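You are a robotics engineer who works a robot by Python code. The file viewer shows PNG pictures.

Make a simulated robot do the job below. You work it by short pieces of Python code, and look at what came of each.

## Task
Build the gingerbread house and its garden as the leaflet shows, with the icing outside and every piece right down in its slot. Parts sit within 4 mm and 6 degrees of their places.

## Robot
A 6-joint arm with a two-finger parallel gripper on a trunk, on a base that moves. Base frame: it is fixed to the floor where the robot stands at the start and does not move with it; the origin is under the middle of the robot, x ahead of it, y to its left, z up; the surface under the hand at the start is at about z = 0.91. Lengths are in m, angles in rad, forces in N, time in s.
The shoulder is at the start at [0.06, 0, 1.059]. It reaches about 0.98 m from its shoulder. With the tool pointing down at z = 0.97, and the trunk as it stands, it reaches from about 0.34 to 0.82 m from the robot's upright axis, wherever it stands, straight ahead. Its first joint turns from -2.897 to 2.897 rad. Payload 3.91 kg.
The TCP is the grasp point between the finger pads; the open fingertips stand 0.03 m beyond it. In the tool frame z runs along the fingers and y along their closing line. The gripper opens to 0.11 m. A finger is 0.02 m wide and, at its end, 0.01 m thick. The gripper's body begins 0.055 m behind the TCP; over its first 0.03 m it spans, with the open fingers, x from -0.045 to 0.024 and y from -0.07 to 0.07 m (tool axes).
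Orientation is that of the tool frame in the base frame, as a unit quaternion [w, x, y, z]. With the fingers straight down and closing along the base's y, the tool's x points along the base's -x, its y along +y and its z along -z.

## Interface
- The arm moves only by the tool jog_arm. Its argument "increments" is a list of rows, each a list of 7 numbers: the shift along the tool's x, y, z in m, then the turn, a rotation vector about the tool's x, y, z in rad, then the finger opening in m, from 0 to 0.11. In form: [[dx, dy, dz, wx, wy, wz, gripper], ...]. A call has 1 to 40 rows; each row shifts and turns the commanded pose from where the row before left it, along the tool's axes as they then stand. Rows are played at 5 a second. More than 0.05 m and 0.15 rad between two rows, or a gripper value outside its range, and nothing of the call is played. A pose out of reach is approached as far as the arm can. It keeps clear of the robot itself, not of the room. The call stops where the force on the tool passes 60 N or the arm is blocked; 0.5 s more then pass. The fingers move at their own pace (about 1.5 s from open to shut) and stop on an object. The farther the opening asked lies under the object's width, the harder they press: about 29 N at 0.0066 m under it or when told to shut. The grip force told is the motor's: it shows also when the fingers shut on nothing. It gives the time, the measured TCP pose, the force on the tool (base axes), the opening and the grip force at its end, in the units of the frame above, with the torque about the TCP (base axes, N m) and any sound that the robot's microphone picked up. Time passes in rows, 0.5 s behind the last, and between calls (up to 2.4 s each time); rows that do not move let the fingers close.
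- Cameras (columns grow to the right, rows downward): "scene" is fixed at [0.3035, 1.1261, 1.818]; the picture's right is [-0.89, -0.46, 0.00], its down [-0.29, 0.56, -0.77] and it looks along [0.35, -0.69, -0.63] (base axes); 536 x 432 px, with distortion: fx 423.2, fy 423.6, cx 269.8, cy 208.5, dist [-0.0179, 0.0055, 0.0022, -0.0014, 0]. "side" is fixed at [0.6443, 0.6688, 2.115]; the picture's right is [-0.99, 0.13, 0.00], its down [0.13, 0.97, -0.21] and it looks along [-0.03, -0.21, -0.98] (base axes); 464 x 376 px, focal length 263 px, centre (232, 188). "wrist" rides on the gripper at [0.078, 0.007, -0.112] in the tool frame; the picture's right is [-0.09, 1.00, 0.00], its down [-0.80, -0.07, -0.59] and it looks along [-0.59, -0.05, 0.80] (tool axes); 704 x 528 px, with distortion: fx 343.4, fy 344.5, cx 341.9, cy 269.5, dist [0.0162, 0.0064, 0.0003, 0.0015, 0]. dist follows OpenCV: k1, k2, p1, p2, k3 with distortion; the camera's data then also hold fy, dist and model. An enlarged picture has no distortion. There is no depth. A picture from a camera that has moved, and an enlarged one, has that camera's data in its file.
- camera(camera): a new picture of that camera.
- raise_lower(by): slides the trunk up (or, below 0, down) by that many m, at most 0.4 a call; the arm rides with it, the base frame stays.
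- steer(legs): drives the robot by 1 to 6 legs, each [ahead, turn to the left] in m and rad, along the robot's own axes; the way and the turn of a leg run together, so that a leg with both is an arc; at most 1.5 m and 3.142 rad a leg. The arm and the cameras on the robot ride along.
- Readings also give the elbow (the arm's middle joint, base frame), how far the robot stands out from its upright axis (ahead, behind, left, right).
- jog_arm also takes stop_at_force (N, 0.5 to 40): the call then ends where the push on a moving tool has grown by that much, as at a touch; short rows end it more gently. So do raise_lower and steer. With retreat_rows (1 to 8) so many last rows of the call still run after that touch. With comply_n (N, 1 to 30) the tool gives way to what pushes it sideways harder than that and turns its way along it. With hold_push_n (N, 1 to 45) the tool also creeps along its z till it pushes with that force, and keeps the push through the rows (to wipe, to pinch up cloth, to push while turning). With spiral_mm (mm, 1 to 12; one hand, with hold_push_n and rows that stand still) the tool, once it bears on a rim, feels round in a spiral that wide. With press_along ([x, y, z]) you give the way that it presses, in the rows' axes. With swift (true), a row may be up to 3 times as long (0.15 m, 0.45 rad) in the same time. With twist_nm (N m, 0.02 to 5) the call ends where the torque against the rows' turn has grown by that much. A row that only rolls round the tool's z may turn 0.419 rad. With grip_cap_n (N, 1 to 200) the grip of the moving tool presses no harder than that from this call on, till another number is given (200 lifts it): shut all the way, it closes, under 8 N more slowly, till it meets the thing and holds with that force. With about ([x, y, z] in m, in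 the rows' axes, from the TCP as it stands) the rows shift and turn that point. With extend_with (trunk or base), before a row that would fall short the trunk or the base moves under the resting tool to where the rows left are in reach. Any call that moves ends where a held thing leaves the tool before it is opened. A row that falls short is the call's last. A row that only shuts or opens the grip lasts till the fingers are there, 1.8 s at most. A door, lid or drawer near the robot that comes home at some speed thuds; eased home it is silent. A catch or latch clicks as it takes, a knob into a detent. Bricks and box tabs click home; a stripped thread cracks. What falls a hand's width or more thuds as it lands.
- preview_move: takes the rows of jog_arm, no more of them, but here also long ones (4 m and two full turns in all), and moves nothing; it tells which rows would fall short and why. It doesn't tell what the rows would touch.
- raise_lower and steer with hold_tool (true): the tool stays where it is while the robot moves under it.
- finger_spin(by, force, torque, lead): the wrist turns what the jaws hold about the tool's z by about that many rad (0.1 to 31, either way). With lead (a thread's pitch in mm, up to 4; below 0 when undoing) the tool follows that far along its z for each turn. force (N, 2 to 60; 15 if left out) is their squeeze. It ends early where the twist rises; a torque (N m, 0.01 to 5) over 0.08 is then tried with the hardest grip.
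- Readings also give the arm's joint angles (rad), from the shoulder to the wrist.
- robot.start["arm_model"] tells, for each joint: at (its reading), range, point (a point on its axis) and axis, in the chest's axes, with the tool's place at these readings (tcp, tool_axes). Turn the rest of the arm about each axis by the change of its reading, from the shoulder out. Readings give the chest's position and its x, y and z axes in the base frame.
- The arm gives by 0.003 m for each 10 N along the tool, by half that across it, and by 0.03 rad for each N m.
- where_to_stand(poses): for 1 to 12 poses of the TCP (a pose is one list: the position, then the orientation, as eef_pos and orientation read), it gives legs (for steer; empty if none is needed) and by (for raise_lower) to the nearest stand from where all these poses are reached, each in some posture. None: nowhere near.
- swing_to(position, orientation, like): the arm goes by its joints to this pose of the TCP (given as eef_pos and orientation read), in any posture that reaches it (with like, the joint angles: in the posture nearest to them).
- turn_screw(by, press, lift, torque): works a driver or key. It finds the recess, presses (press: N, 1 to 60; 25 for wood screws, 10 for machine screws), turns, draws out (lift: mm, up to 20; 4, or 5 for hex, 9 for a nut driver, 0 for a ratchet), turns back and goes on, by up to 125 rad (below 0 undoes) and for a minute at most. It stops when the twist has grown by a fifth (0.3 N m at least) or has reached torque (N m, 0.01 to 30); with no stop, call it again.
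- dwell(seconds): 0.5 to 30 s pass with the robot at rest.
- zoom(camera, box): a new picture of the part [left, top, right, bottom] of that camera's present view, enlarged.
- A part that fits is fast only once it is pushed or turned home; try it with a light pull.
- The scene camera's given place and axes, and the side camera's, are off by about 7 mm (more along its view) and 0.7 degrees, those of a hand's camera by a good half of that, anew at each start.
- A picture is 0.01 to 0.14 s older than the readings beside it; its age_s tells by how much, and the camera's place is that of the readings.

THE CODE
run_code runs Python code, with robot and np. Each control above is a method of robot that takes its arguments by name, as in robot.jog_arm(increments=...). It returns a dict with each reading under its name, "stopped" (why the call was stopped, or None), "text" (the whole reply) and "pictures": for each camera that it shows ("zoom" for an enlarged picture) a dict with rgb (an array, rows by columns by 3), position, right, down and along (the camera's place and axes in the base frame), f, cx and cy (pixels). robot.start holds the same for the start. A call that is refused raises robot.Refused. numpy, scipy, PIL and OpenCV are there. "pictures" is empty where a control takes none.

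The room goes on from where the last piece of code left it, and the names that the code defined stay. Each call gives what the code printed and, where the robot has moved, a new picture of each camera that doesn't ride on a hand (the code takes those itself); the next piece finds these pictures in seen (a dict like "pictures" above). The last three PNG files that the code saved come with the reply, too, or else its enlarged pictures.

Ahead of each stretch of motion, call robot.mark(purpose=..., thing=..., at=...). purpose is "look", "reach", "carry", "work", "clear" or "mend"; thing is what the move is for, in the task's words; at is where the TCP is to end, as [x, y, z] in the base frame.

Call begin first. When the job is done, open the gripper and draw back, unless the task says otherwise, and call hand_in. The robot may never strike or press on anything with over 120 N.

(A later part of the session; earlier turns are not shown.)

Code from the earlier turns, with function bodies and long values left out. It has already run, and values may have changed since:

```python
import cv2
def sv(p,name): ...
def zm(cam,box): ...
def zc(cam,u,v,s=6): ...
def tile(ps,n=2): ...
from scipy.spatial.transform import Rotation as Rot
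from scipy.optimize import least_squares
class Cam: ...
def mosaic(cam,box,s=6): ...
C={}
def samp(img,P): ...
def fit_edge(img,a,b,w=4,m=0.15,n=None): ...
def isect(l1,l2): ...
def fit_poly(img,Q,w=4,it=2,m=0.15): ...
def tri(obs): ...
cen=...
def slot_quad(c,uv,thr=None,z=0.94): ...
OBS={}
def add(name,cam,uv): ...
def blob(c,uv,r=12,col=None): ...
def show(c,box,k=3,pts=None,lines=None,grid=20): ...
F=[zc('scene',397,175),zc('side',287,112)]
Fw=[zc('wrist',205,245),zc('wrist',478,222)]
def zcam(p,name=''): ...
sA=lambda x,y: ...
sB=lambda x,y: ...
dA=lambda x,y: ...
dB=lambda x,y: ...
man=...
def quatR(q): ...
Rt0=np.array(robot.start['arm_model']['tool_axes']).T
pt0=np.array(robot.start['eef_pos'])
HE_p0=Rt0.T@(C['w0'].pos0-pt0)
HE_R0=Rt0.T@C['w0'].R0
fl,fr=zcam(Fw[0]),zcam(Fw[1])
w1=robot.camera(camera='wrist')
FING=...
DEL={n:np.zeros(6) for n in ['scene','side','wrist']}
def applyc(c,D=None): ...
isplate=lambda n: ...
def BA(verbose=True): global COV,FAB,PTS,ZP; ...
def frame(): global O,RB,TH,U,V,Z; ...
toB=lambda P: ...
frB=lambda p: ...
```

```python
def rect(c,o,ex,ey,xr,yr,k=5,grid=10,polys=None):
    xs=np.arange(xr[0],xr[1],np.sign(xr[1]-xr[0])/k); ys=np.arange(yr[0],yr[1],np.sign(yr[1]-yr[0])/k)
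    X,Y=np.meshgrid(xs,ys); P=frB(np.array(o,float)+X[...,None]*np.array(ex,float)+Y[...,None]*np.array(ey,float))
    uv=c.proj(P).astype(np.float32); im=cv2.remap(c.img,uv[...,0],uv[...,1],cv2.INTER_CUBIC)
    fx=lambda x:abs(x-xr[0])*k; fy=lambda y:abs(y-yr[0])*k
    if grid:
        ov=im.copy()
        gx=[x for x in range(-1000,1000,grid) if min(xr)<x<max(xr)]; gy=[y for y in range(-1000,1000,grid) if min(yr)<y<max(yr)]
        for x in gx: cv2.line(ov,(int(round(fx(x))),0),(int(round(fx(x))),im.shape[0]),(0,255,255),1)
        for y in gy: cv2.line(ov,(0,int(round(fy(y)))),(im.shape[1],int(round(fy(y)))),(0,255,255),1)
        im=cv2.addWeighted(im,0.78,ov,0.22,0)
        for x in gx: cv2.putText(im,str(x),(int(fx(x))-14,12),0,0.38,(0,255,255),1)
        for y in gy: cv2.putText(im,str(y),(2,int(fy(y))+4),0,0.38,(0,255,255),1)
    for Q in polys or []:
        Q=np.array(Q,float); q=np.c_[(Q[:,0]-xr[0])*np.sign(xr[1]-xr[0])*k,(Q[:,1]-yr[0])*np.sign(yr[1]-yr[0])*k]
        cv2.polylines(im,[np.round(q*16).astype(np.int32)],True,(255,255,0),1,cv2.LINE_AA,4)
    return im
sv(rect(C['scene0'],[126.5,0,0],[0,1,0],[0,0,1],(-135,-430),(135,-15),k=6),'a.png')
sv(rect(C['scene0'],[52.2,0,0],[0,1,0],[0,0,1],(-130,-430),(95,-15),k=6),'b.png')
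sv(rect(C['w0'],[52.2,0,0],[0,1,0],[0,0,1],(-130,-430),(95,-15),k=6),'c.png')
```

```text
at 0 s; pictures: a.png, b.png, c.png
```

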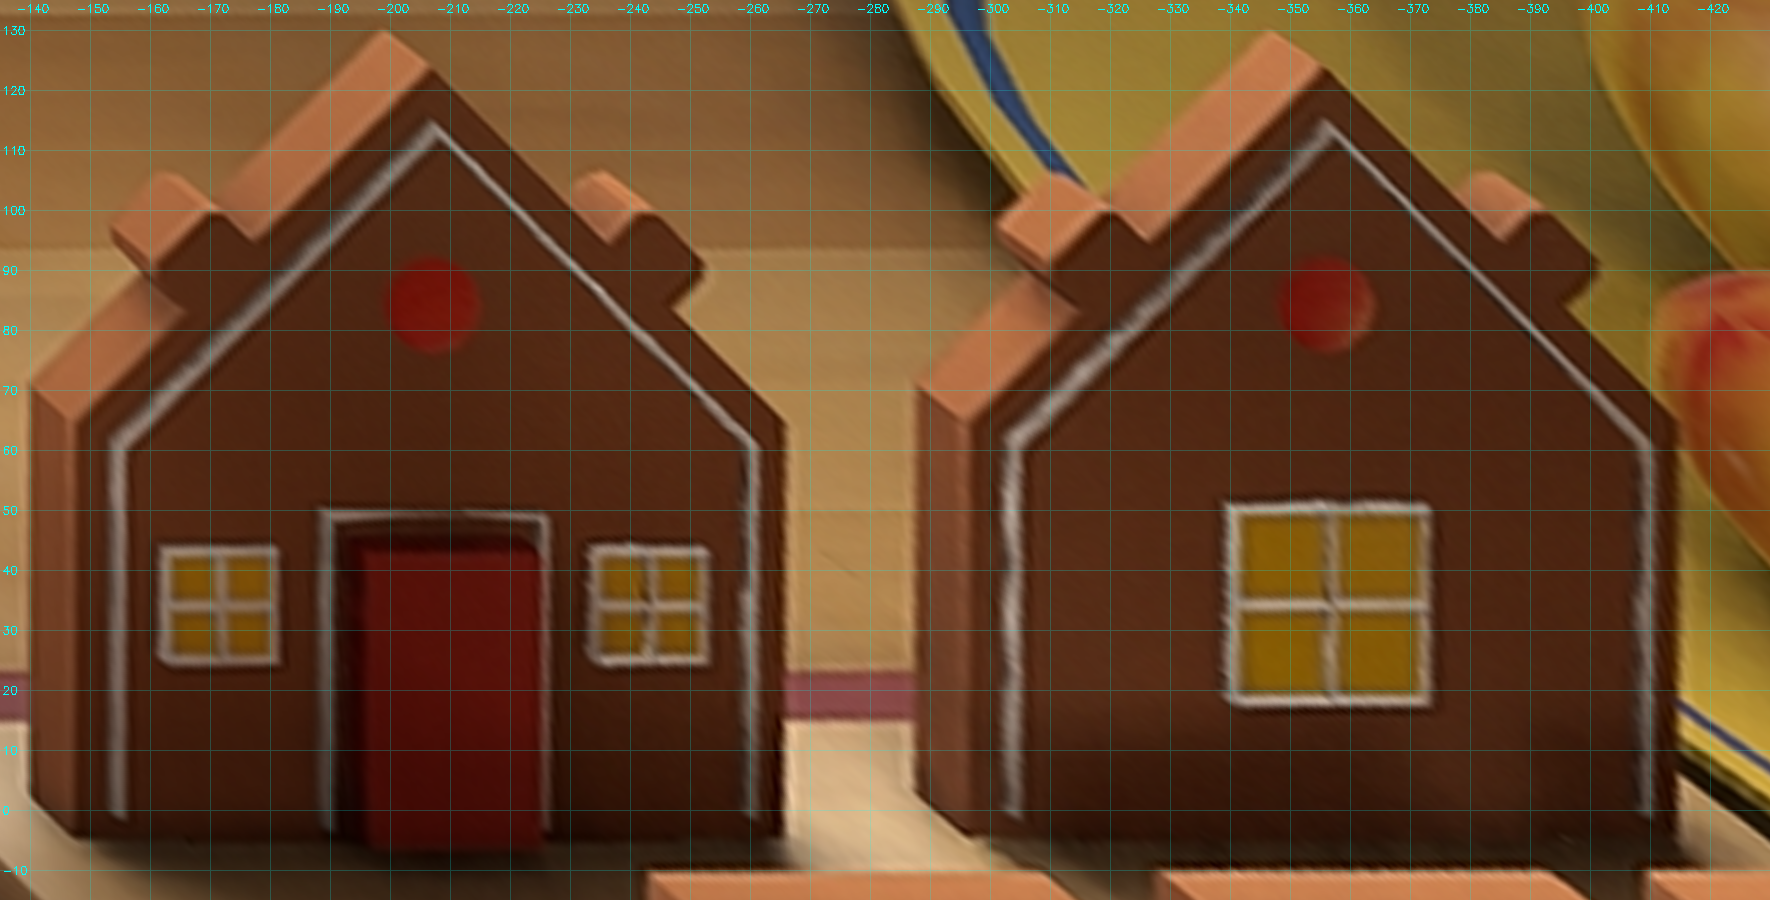

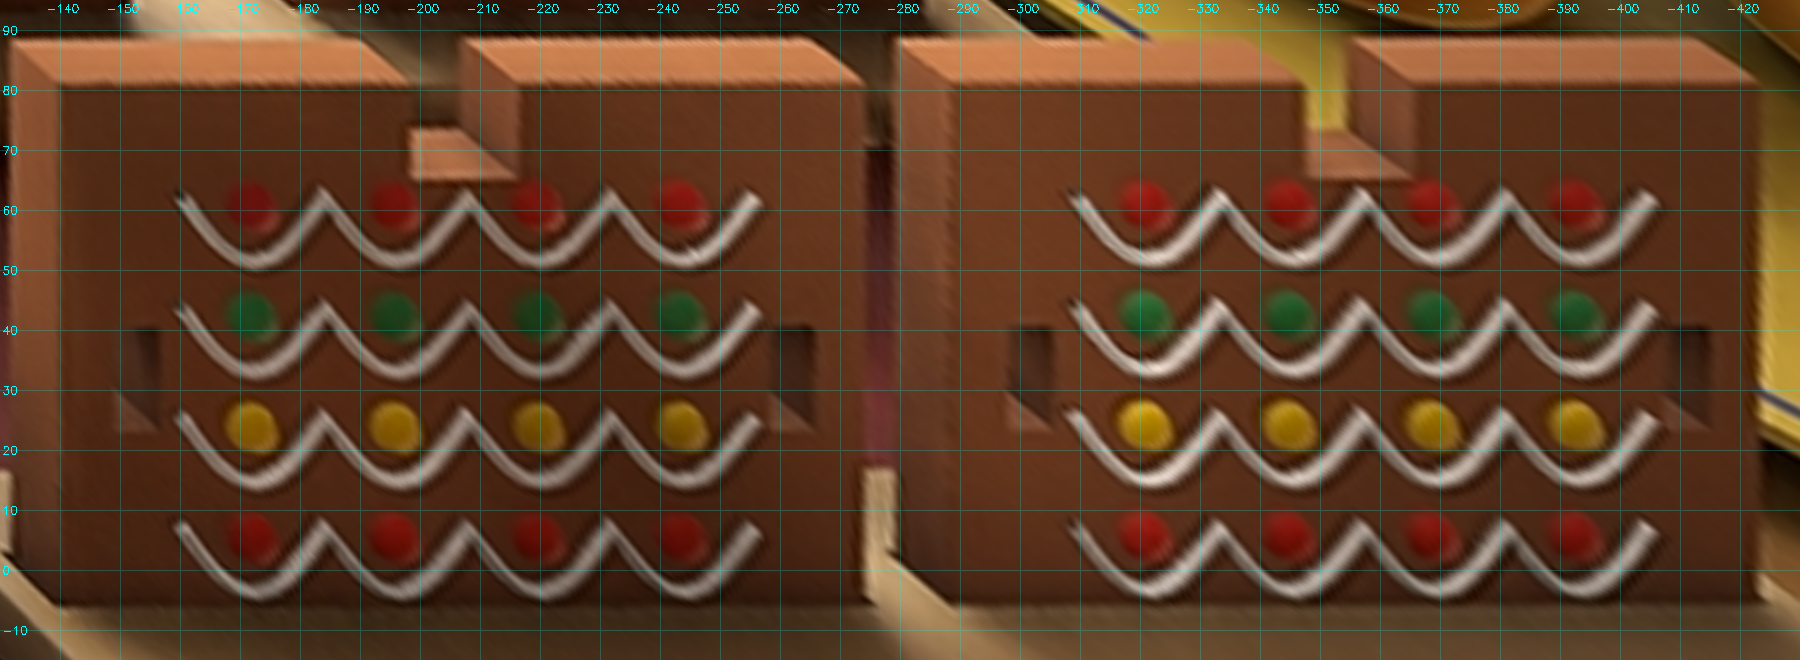

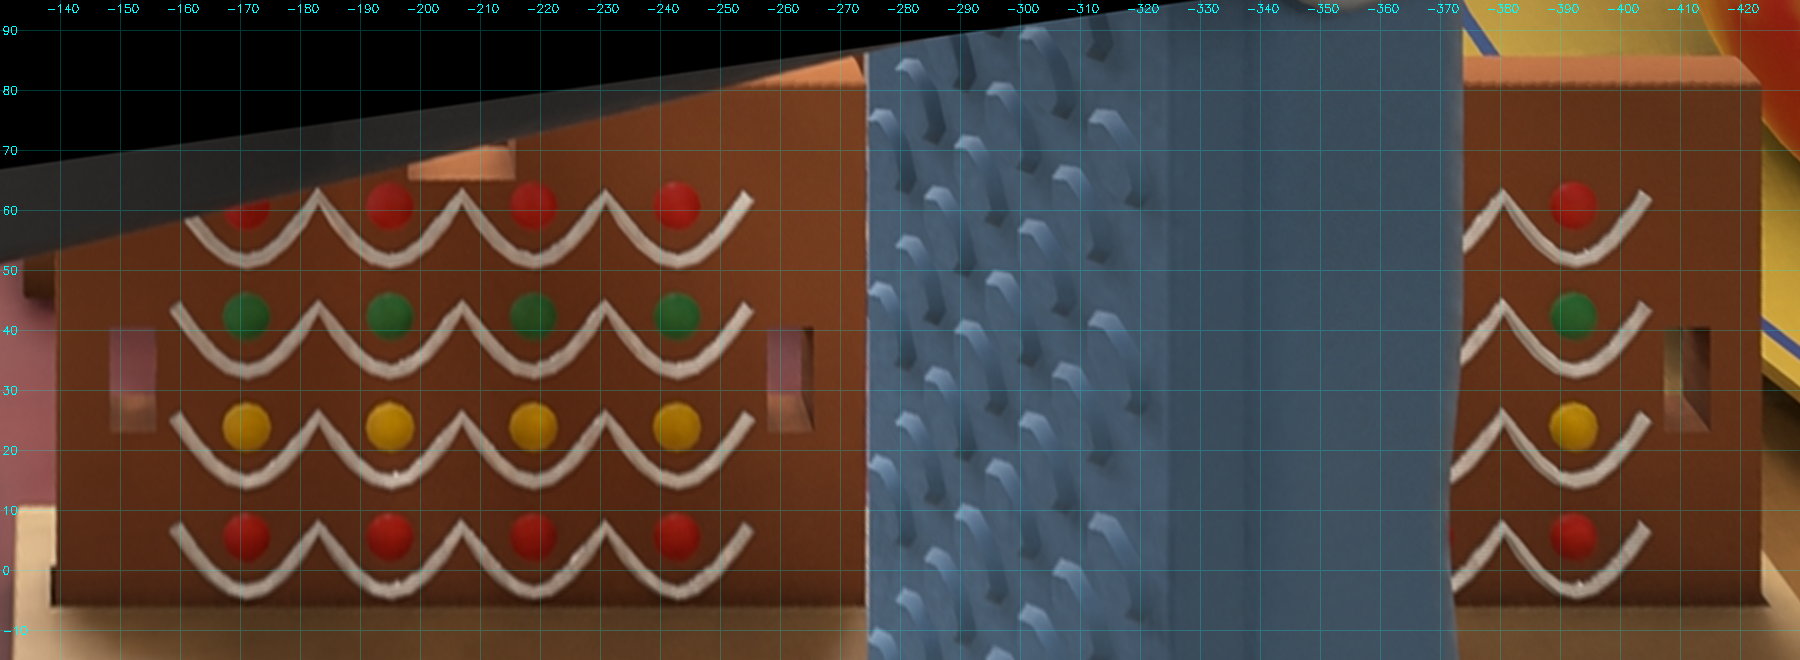

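```python
RD=np.diag([-1.,1,-1])
def Ryaw(deg): return Rot.from_euler('z',TH+np.radians(deg)).as_matrix()@RD   # yaw relative to board
CMD=[np.array(robot.start['eef_pos'])-[0,0,0.0005],Rt0.copy(),0.11]
LOG=[]
def plan(wps,T=0.6,start=None):
    # wps: (p, R, grip, speed m/s)
    p,R,g=start or CMD; dt=0.02; S=[]; q=Rot.from_matrix(R).as_quat(); S.append(np.r_[p,q,g]); pa,Ra=p.copy(),R.copy()
    for w in wps:
        p2=np.array(w[0],float); R2=R if w[1] is None else w[1]; g2=g if w[2] is None else w[2]; v=w[3]
        rv=Rot.from_matrix(R2@R.T).as_rotvec(); n=max(1,int(np.ceil(max(np.linalg.norm(p2-p)/v,np.linalg.norm(rv)/0.70)/dt)))
        for i in range(1,n+1):
            a=i/n; qq=Rot.from_matrix(Rot.from_rotvec(rv*a).as_matrix()@R).as_quat()
            if qq@S[-1][3:7]<0: qq=-qq
            S.append(np.r_[p+(p2-p)*a,qq,g+(g2-g)*a])
        p,R,g=p2,R2,g2
    S=np.array(S); k=max(1,int(round(T/dt))); Sp=np.vstack([np.repeat(S[:1],k-1,0),S,np.repeat(S[-1:],k-1,0)])
    Sf=np.stack([np.convolve(Sp[:,j],np.ones(k)/k,'valid') for j in range(8)],1)
    N=int(np.ceil((len(Sf)-1)/10)); ts=np.linspace(0,len(Sf)-1,N+1)[1:]
    rows=[];poses=[]
    for t in ts:
        s=np.array([np.interp(t,np.arange(len(Sf)),Sf[:,j]) for j in range(8)]); Rn=Rot.from_quat(s[3:7]).as_matrix()
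        rows.append([float(x) for x in np.r_[Ra.T@(s[:3]-pa),Rot.from_matrix(Ra.T@Rn).as_rotvec(),np.clip(s[7],0,0.11)]]); pa,Ra=s[:3],Rn; poses.append((pa,Ra,s[7]))
    return rows,poses
def state(r,quiet=False):
    global LAST
    LAST=r; p=np.array(r['eef_pos']); R=quatR(r['orientation'])
    if not quiet:
        print('t',r['time_s'],'B',toB(p).round(2),'err',((p-CMD[0])@RB*1000).round(2),'rot mrad',(Rot.from_matrix(R@CMD[1].T).as_rotvec()@RB*1000).round(1),'F',(np.array(r['ft_force'])@RB).round(1),'M',(np.array(r['wrist_torque'])@RB).round(2),'gap',r['finger_gap'],r['grip_force'],'stopped',r['stopped'])
        ex={k:v for k,v in r.items() if k not in robot.start and k!='pictures'}
        if ex: print('   ',ex)
    return p,R
def play(rows,**kw):
    r=robot.jog_arm(increments=rows,**kw)
    for w in rows:
        CMD[0]=CMD[0]+CMD[1]@np.array(w[:3]); CMD[1]=CMD[1]@Rot.from_rotvec(w[3:6]).as_matrix(); CMD[2]=w[6]
    p,R=state(r); LOG.append((rows,kw,{k:v for k,v in r.items() if k!='pictures'}))
    if r['stopped']: CMD[0],CMD[1]=p,R
    return r
def go(wps,T=0.6,**kw):
    rows,_=plan(wps,T); assert len(rows)<=40,len(rows)
    return play(rows,**kw)
def mark(purpose,thing,at): robot.mark(purpose=purpose,thing=thing,at=[float(x) for x in at])
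wps=[(frB([129,-355.3,215]),Ryaw(90),0.035,0.2),(frB([129,-355.3,172]),None,None,0.1)]
rows,poses=plan(wps); print(len(rows)); pv=robot.preview_move(increments=rows); print(pv['text'])
mark('reach','back gable wall',frB([129,-355.3,122]))
r=play(rows); print(r['text']); print(r['pictures'].keys())
w=robot.camera(camera='wrist')['pictures']['wrist']; sv(w,'a.png')
```

```text
16
every row is in reach
t 3.6 B [ 129.73 -356.46  173.22] err [ 0.73 -1.16  1.22] rot mrad [ 2.8  0.4 -2.8] F [ 0.9 -0.7 -0.5] M [0.01 0.02 0.02] gap 0.0358 0.0 stopped None
    {"joints allow a turn about the tool's z of": [4.363, -1.396]}
time_s: 3.6
eef_pos: [0.6684, -0.1057, 1.1154]
orientation: [0.001, -0.611, 0.791, 0.001]
ft_force: [0.7, -0.9, -0.5]
wrist_torque: [0.02, 0.02, 0.02]
finger_gap: 0.0358
grip_force: 0.0
joint angles: [0.175, 0.576, 0.0, 1.241, 0.003, 1.325, -1.491]
elbow: [0.305, -0.0436, 1.3747]
joints allow a turn about the tool's z of: [4.363, -1.396]
trunk travel left (down, up): [-0.484, 0.126]
robot x, y, heading: [0.0018, 0.0016, 0.001]
stands out: [0.729, 0.26, 0.263, 0.263]
chest position: [0.0015, 0.0002, 1.0581]
chest axes: [[1.0, 0.0, -0.0002], [0.0, 1.0, 0.0], [0.0002, 0.0, 1.0]]
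dict_keys([])
at 4 s; pictures: scene, side, a.png
```

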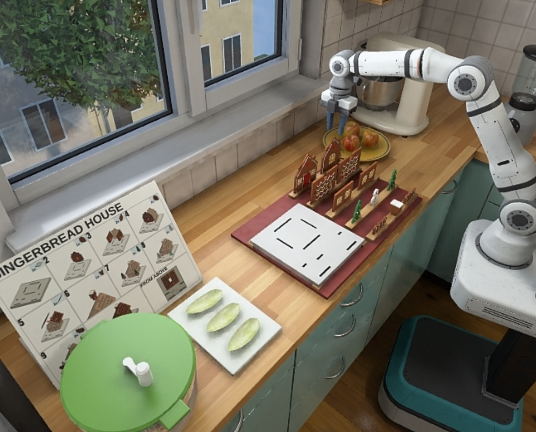

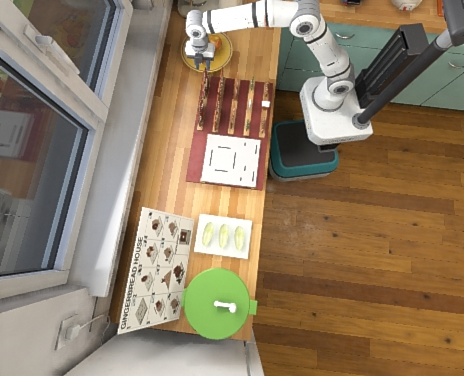

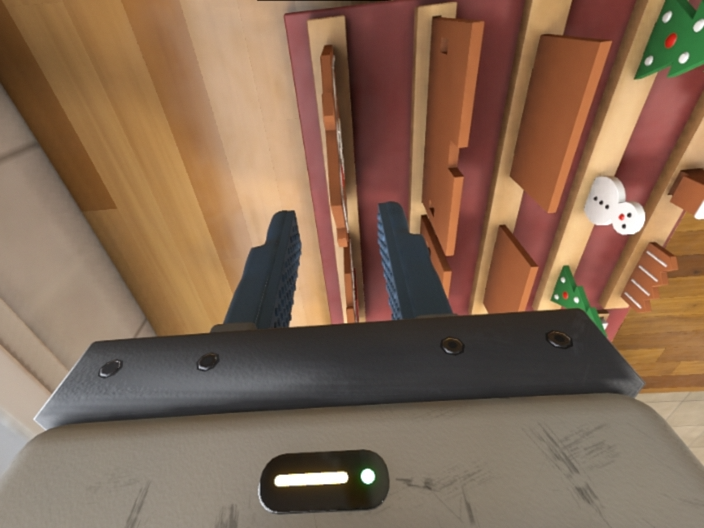

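```python
HE_p=np.array([0.078,0.007,-0.112])
def toolfromcam(c):
    R=c.R0@HE_R0.T; return c.pos0-R@HE_p,R
def snap(key,cam,box,s=None):
    c=mosaic(cam,box,s or (4 if cam=='wrist' else 6)); applyc(c)
    w=c if cam=='wrist' else zcam(robot.camera(camera='wrist')['pictures']['wrist'],'wrist')
    c.tool=toolfromcam(w); c.read=(np.array(LAST['eef_pos']),quatR(LAST['orientation'])); c.gap=LAST['finger_gap']; C[key]=c
    if cam=='wrist': print(key,'tool from cam',toB(c.tool[0]).round(2),'vs cmd',((c.tool[0]-CMD[0])@RB*1000).round(2),(Rot.from_matrix(c.tool[1]@CMD[1].T).as_rotvec()@RB*1000).round(1),'read-cam',((c.read[0]-c.tool[0])@RB*1000).round(2))
    return c
c=snap('w1','wrist',[230,0,704,330])
sv(show(c,[0,0,c.img.shape[1],c.img.shape[0]],1,[c.proj(P) for P in PTS.values()],grid=100),'a.png')
def fingerlines(c,tool=None,gap=None):
    p,R=tool or c.tool; gap=gap or c.gap; L=[]
    for s in (-1,1):
        Q=[p+R@[x,s*gap/2,z] for x,z in [(-.01,-.02),(-.01,.03),(.01,.03),(.01,-.02)]]
        q=c.proj(Q); L+=[(q[i],q[i+1]) for i in range(3)]
    return L
c=snap('scene1','scene',[290,85,380,175]); sv(show(c,[100,60,460,400],3,[c.proj(P) for P in PTS.values()],fingerlines(c)),'b.png')
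c=snap('side1','side',[165,25,243,88]); sv(show(c,[100,100,400,370],3,[c.proj(P) for P in PTS.values()],fingerlines(c)),'c.png')
```

```text
w1 tool from cam [ 130.49 -356.93  173.39] vs cmd [ 1.49 -1.63  1.39] [ 2.5  3.3 -3.2] read-cam [-0.76  0.47 -0.17]
at 4 s; pictures: a.png, b.png, c.png
```

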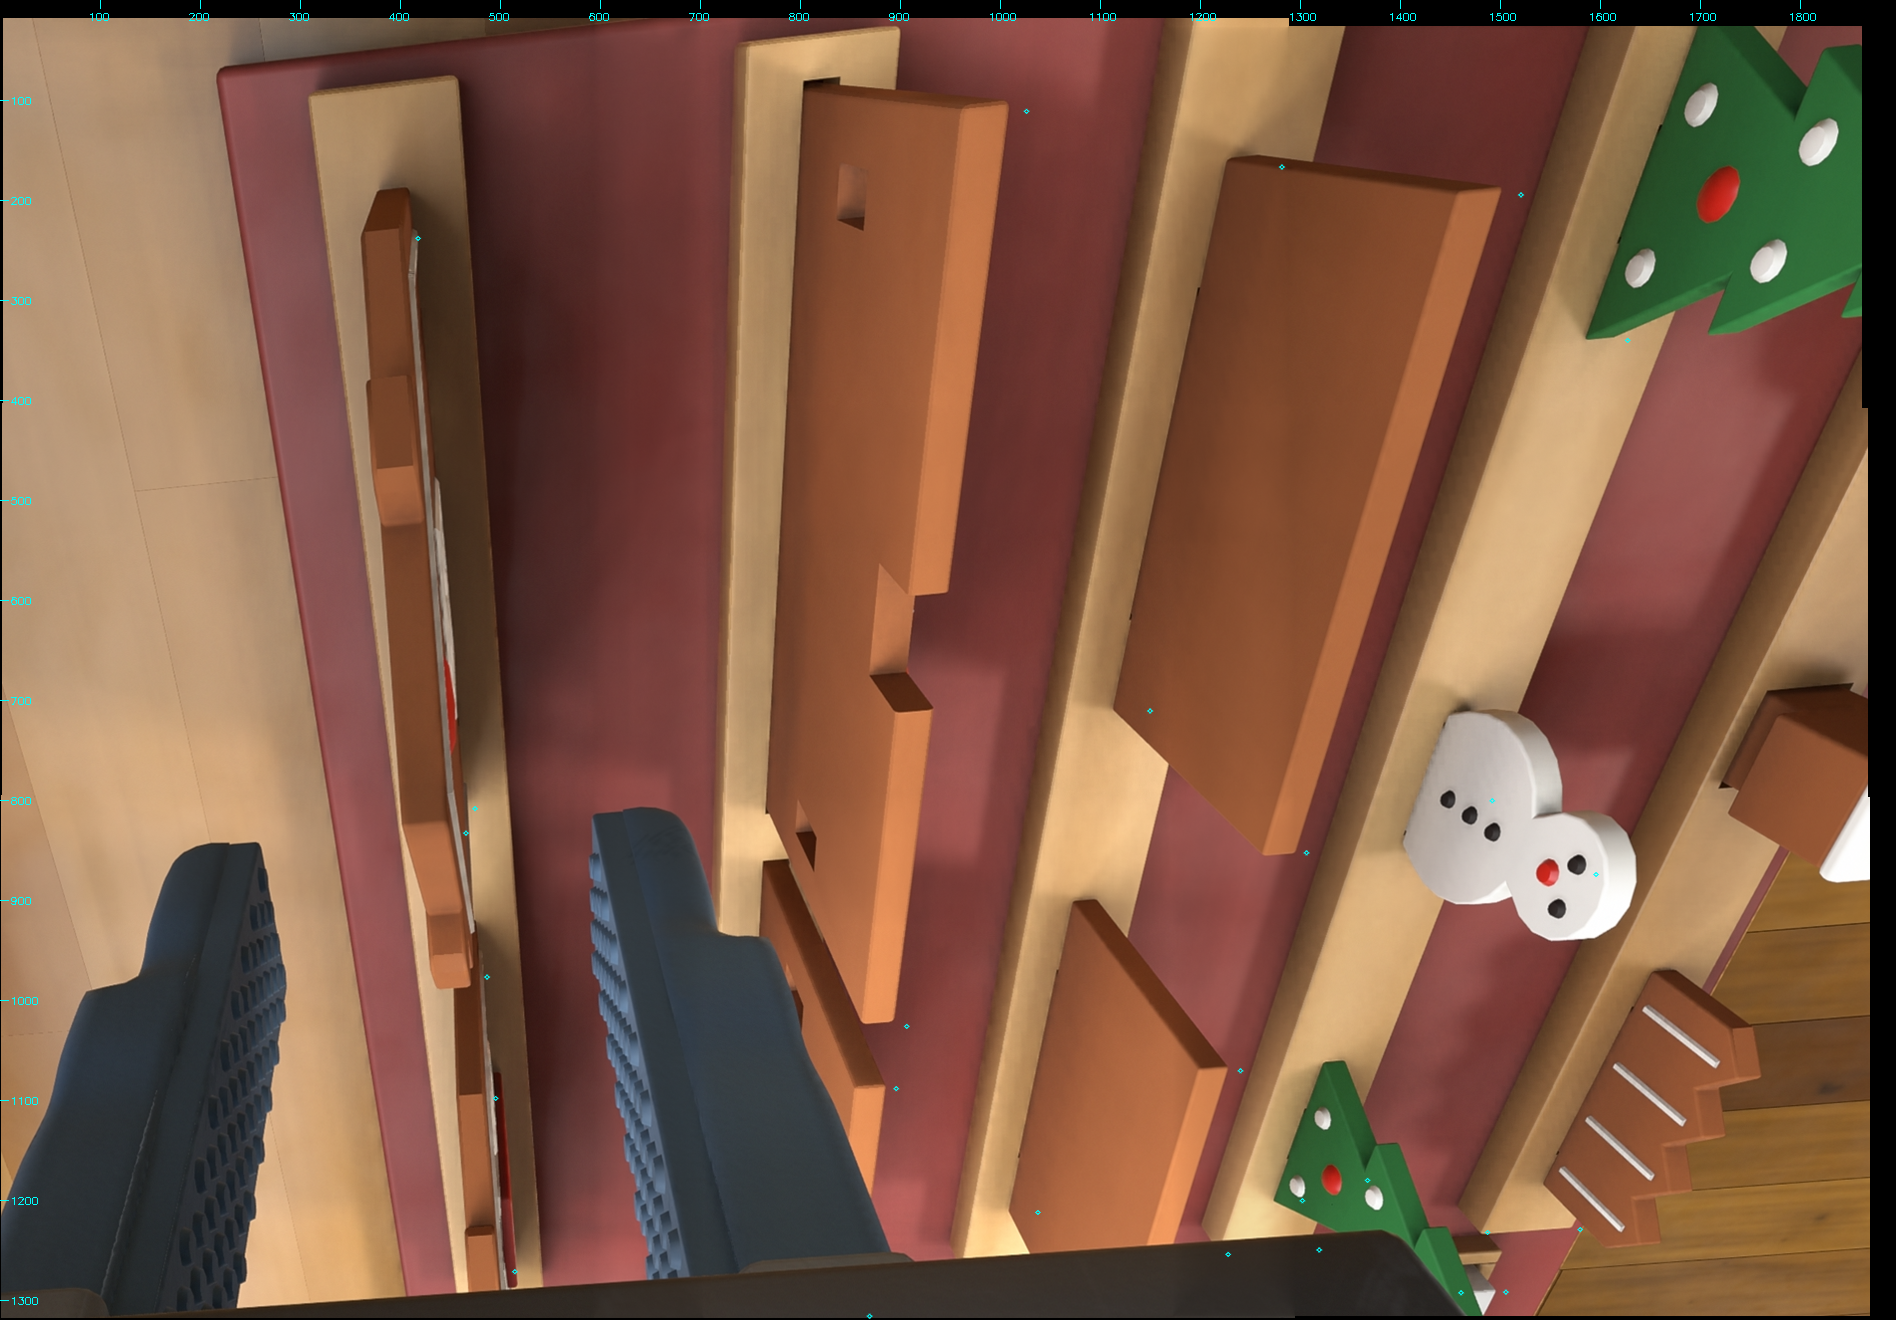

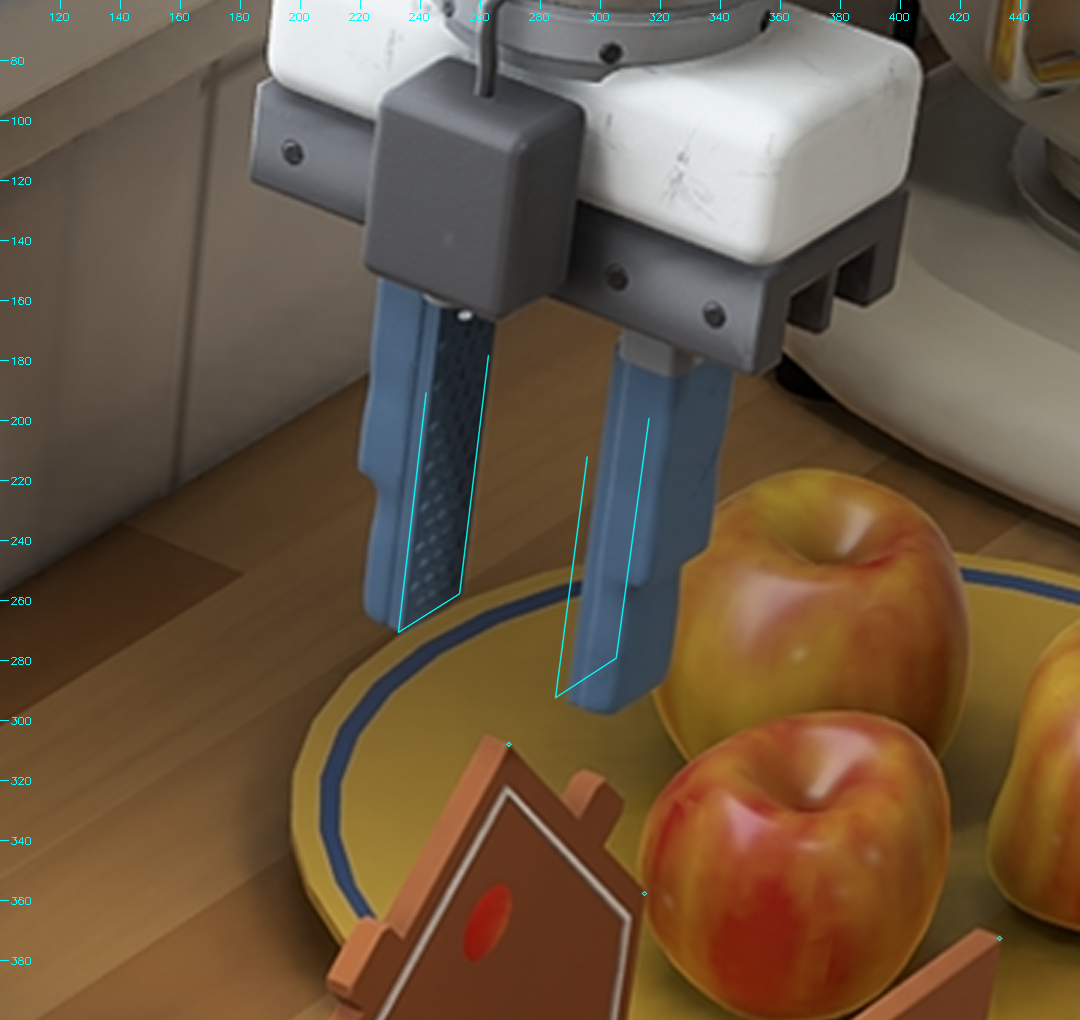

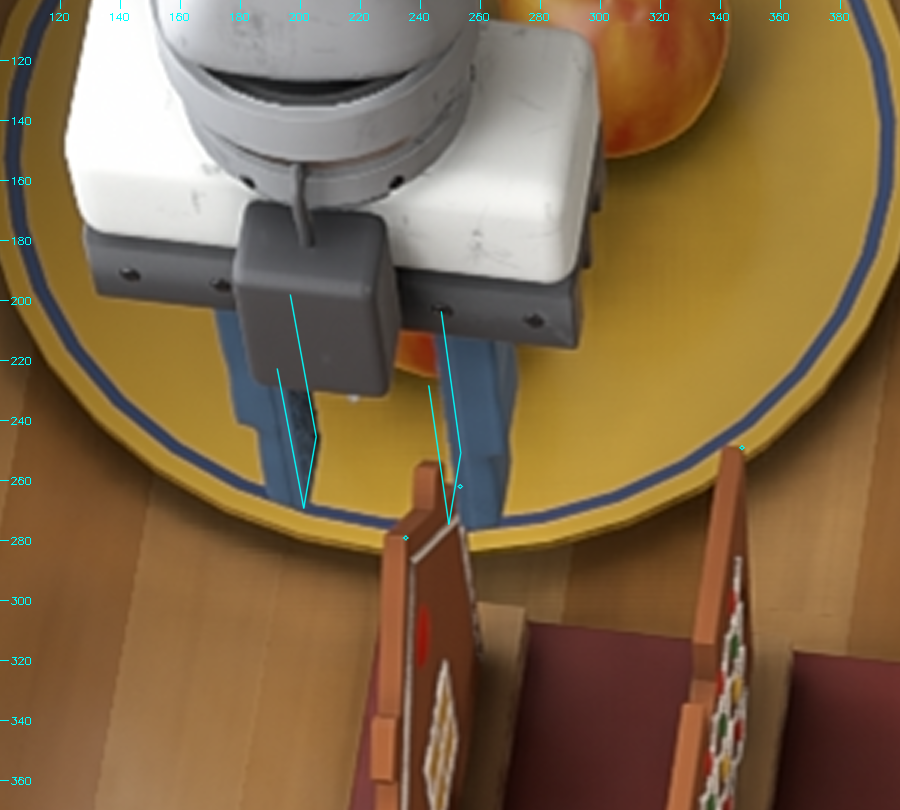

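```python
SC=[zc('wrist',*uv) for uv in [(110,368),(207,361),(453,346),(559,340),(285,235),(392,230)]]
sv(tile(SC,2),'a.png')
sv(show(C['w1'],[340,60,1540,460],1.5,grid=50),'b.png')
sv(show(C['w1'],[340,660,1540,1260],1.5,grid=50),'c.png')
```

```text
at 4 s; pictures: a.png, b.png, c.png
```

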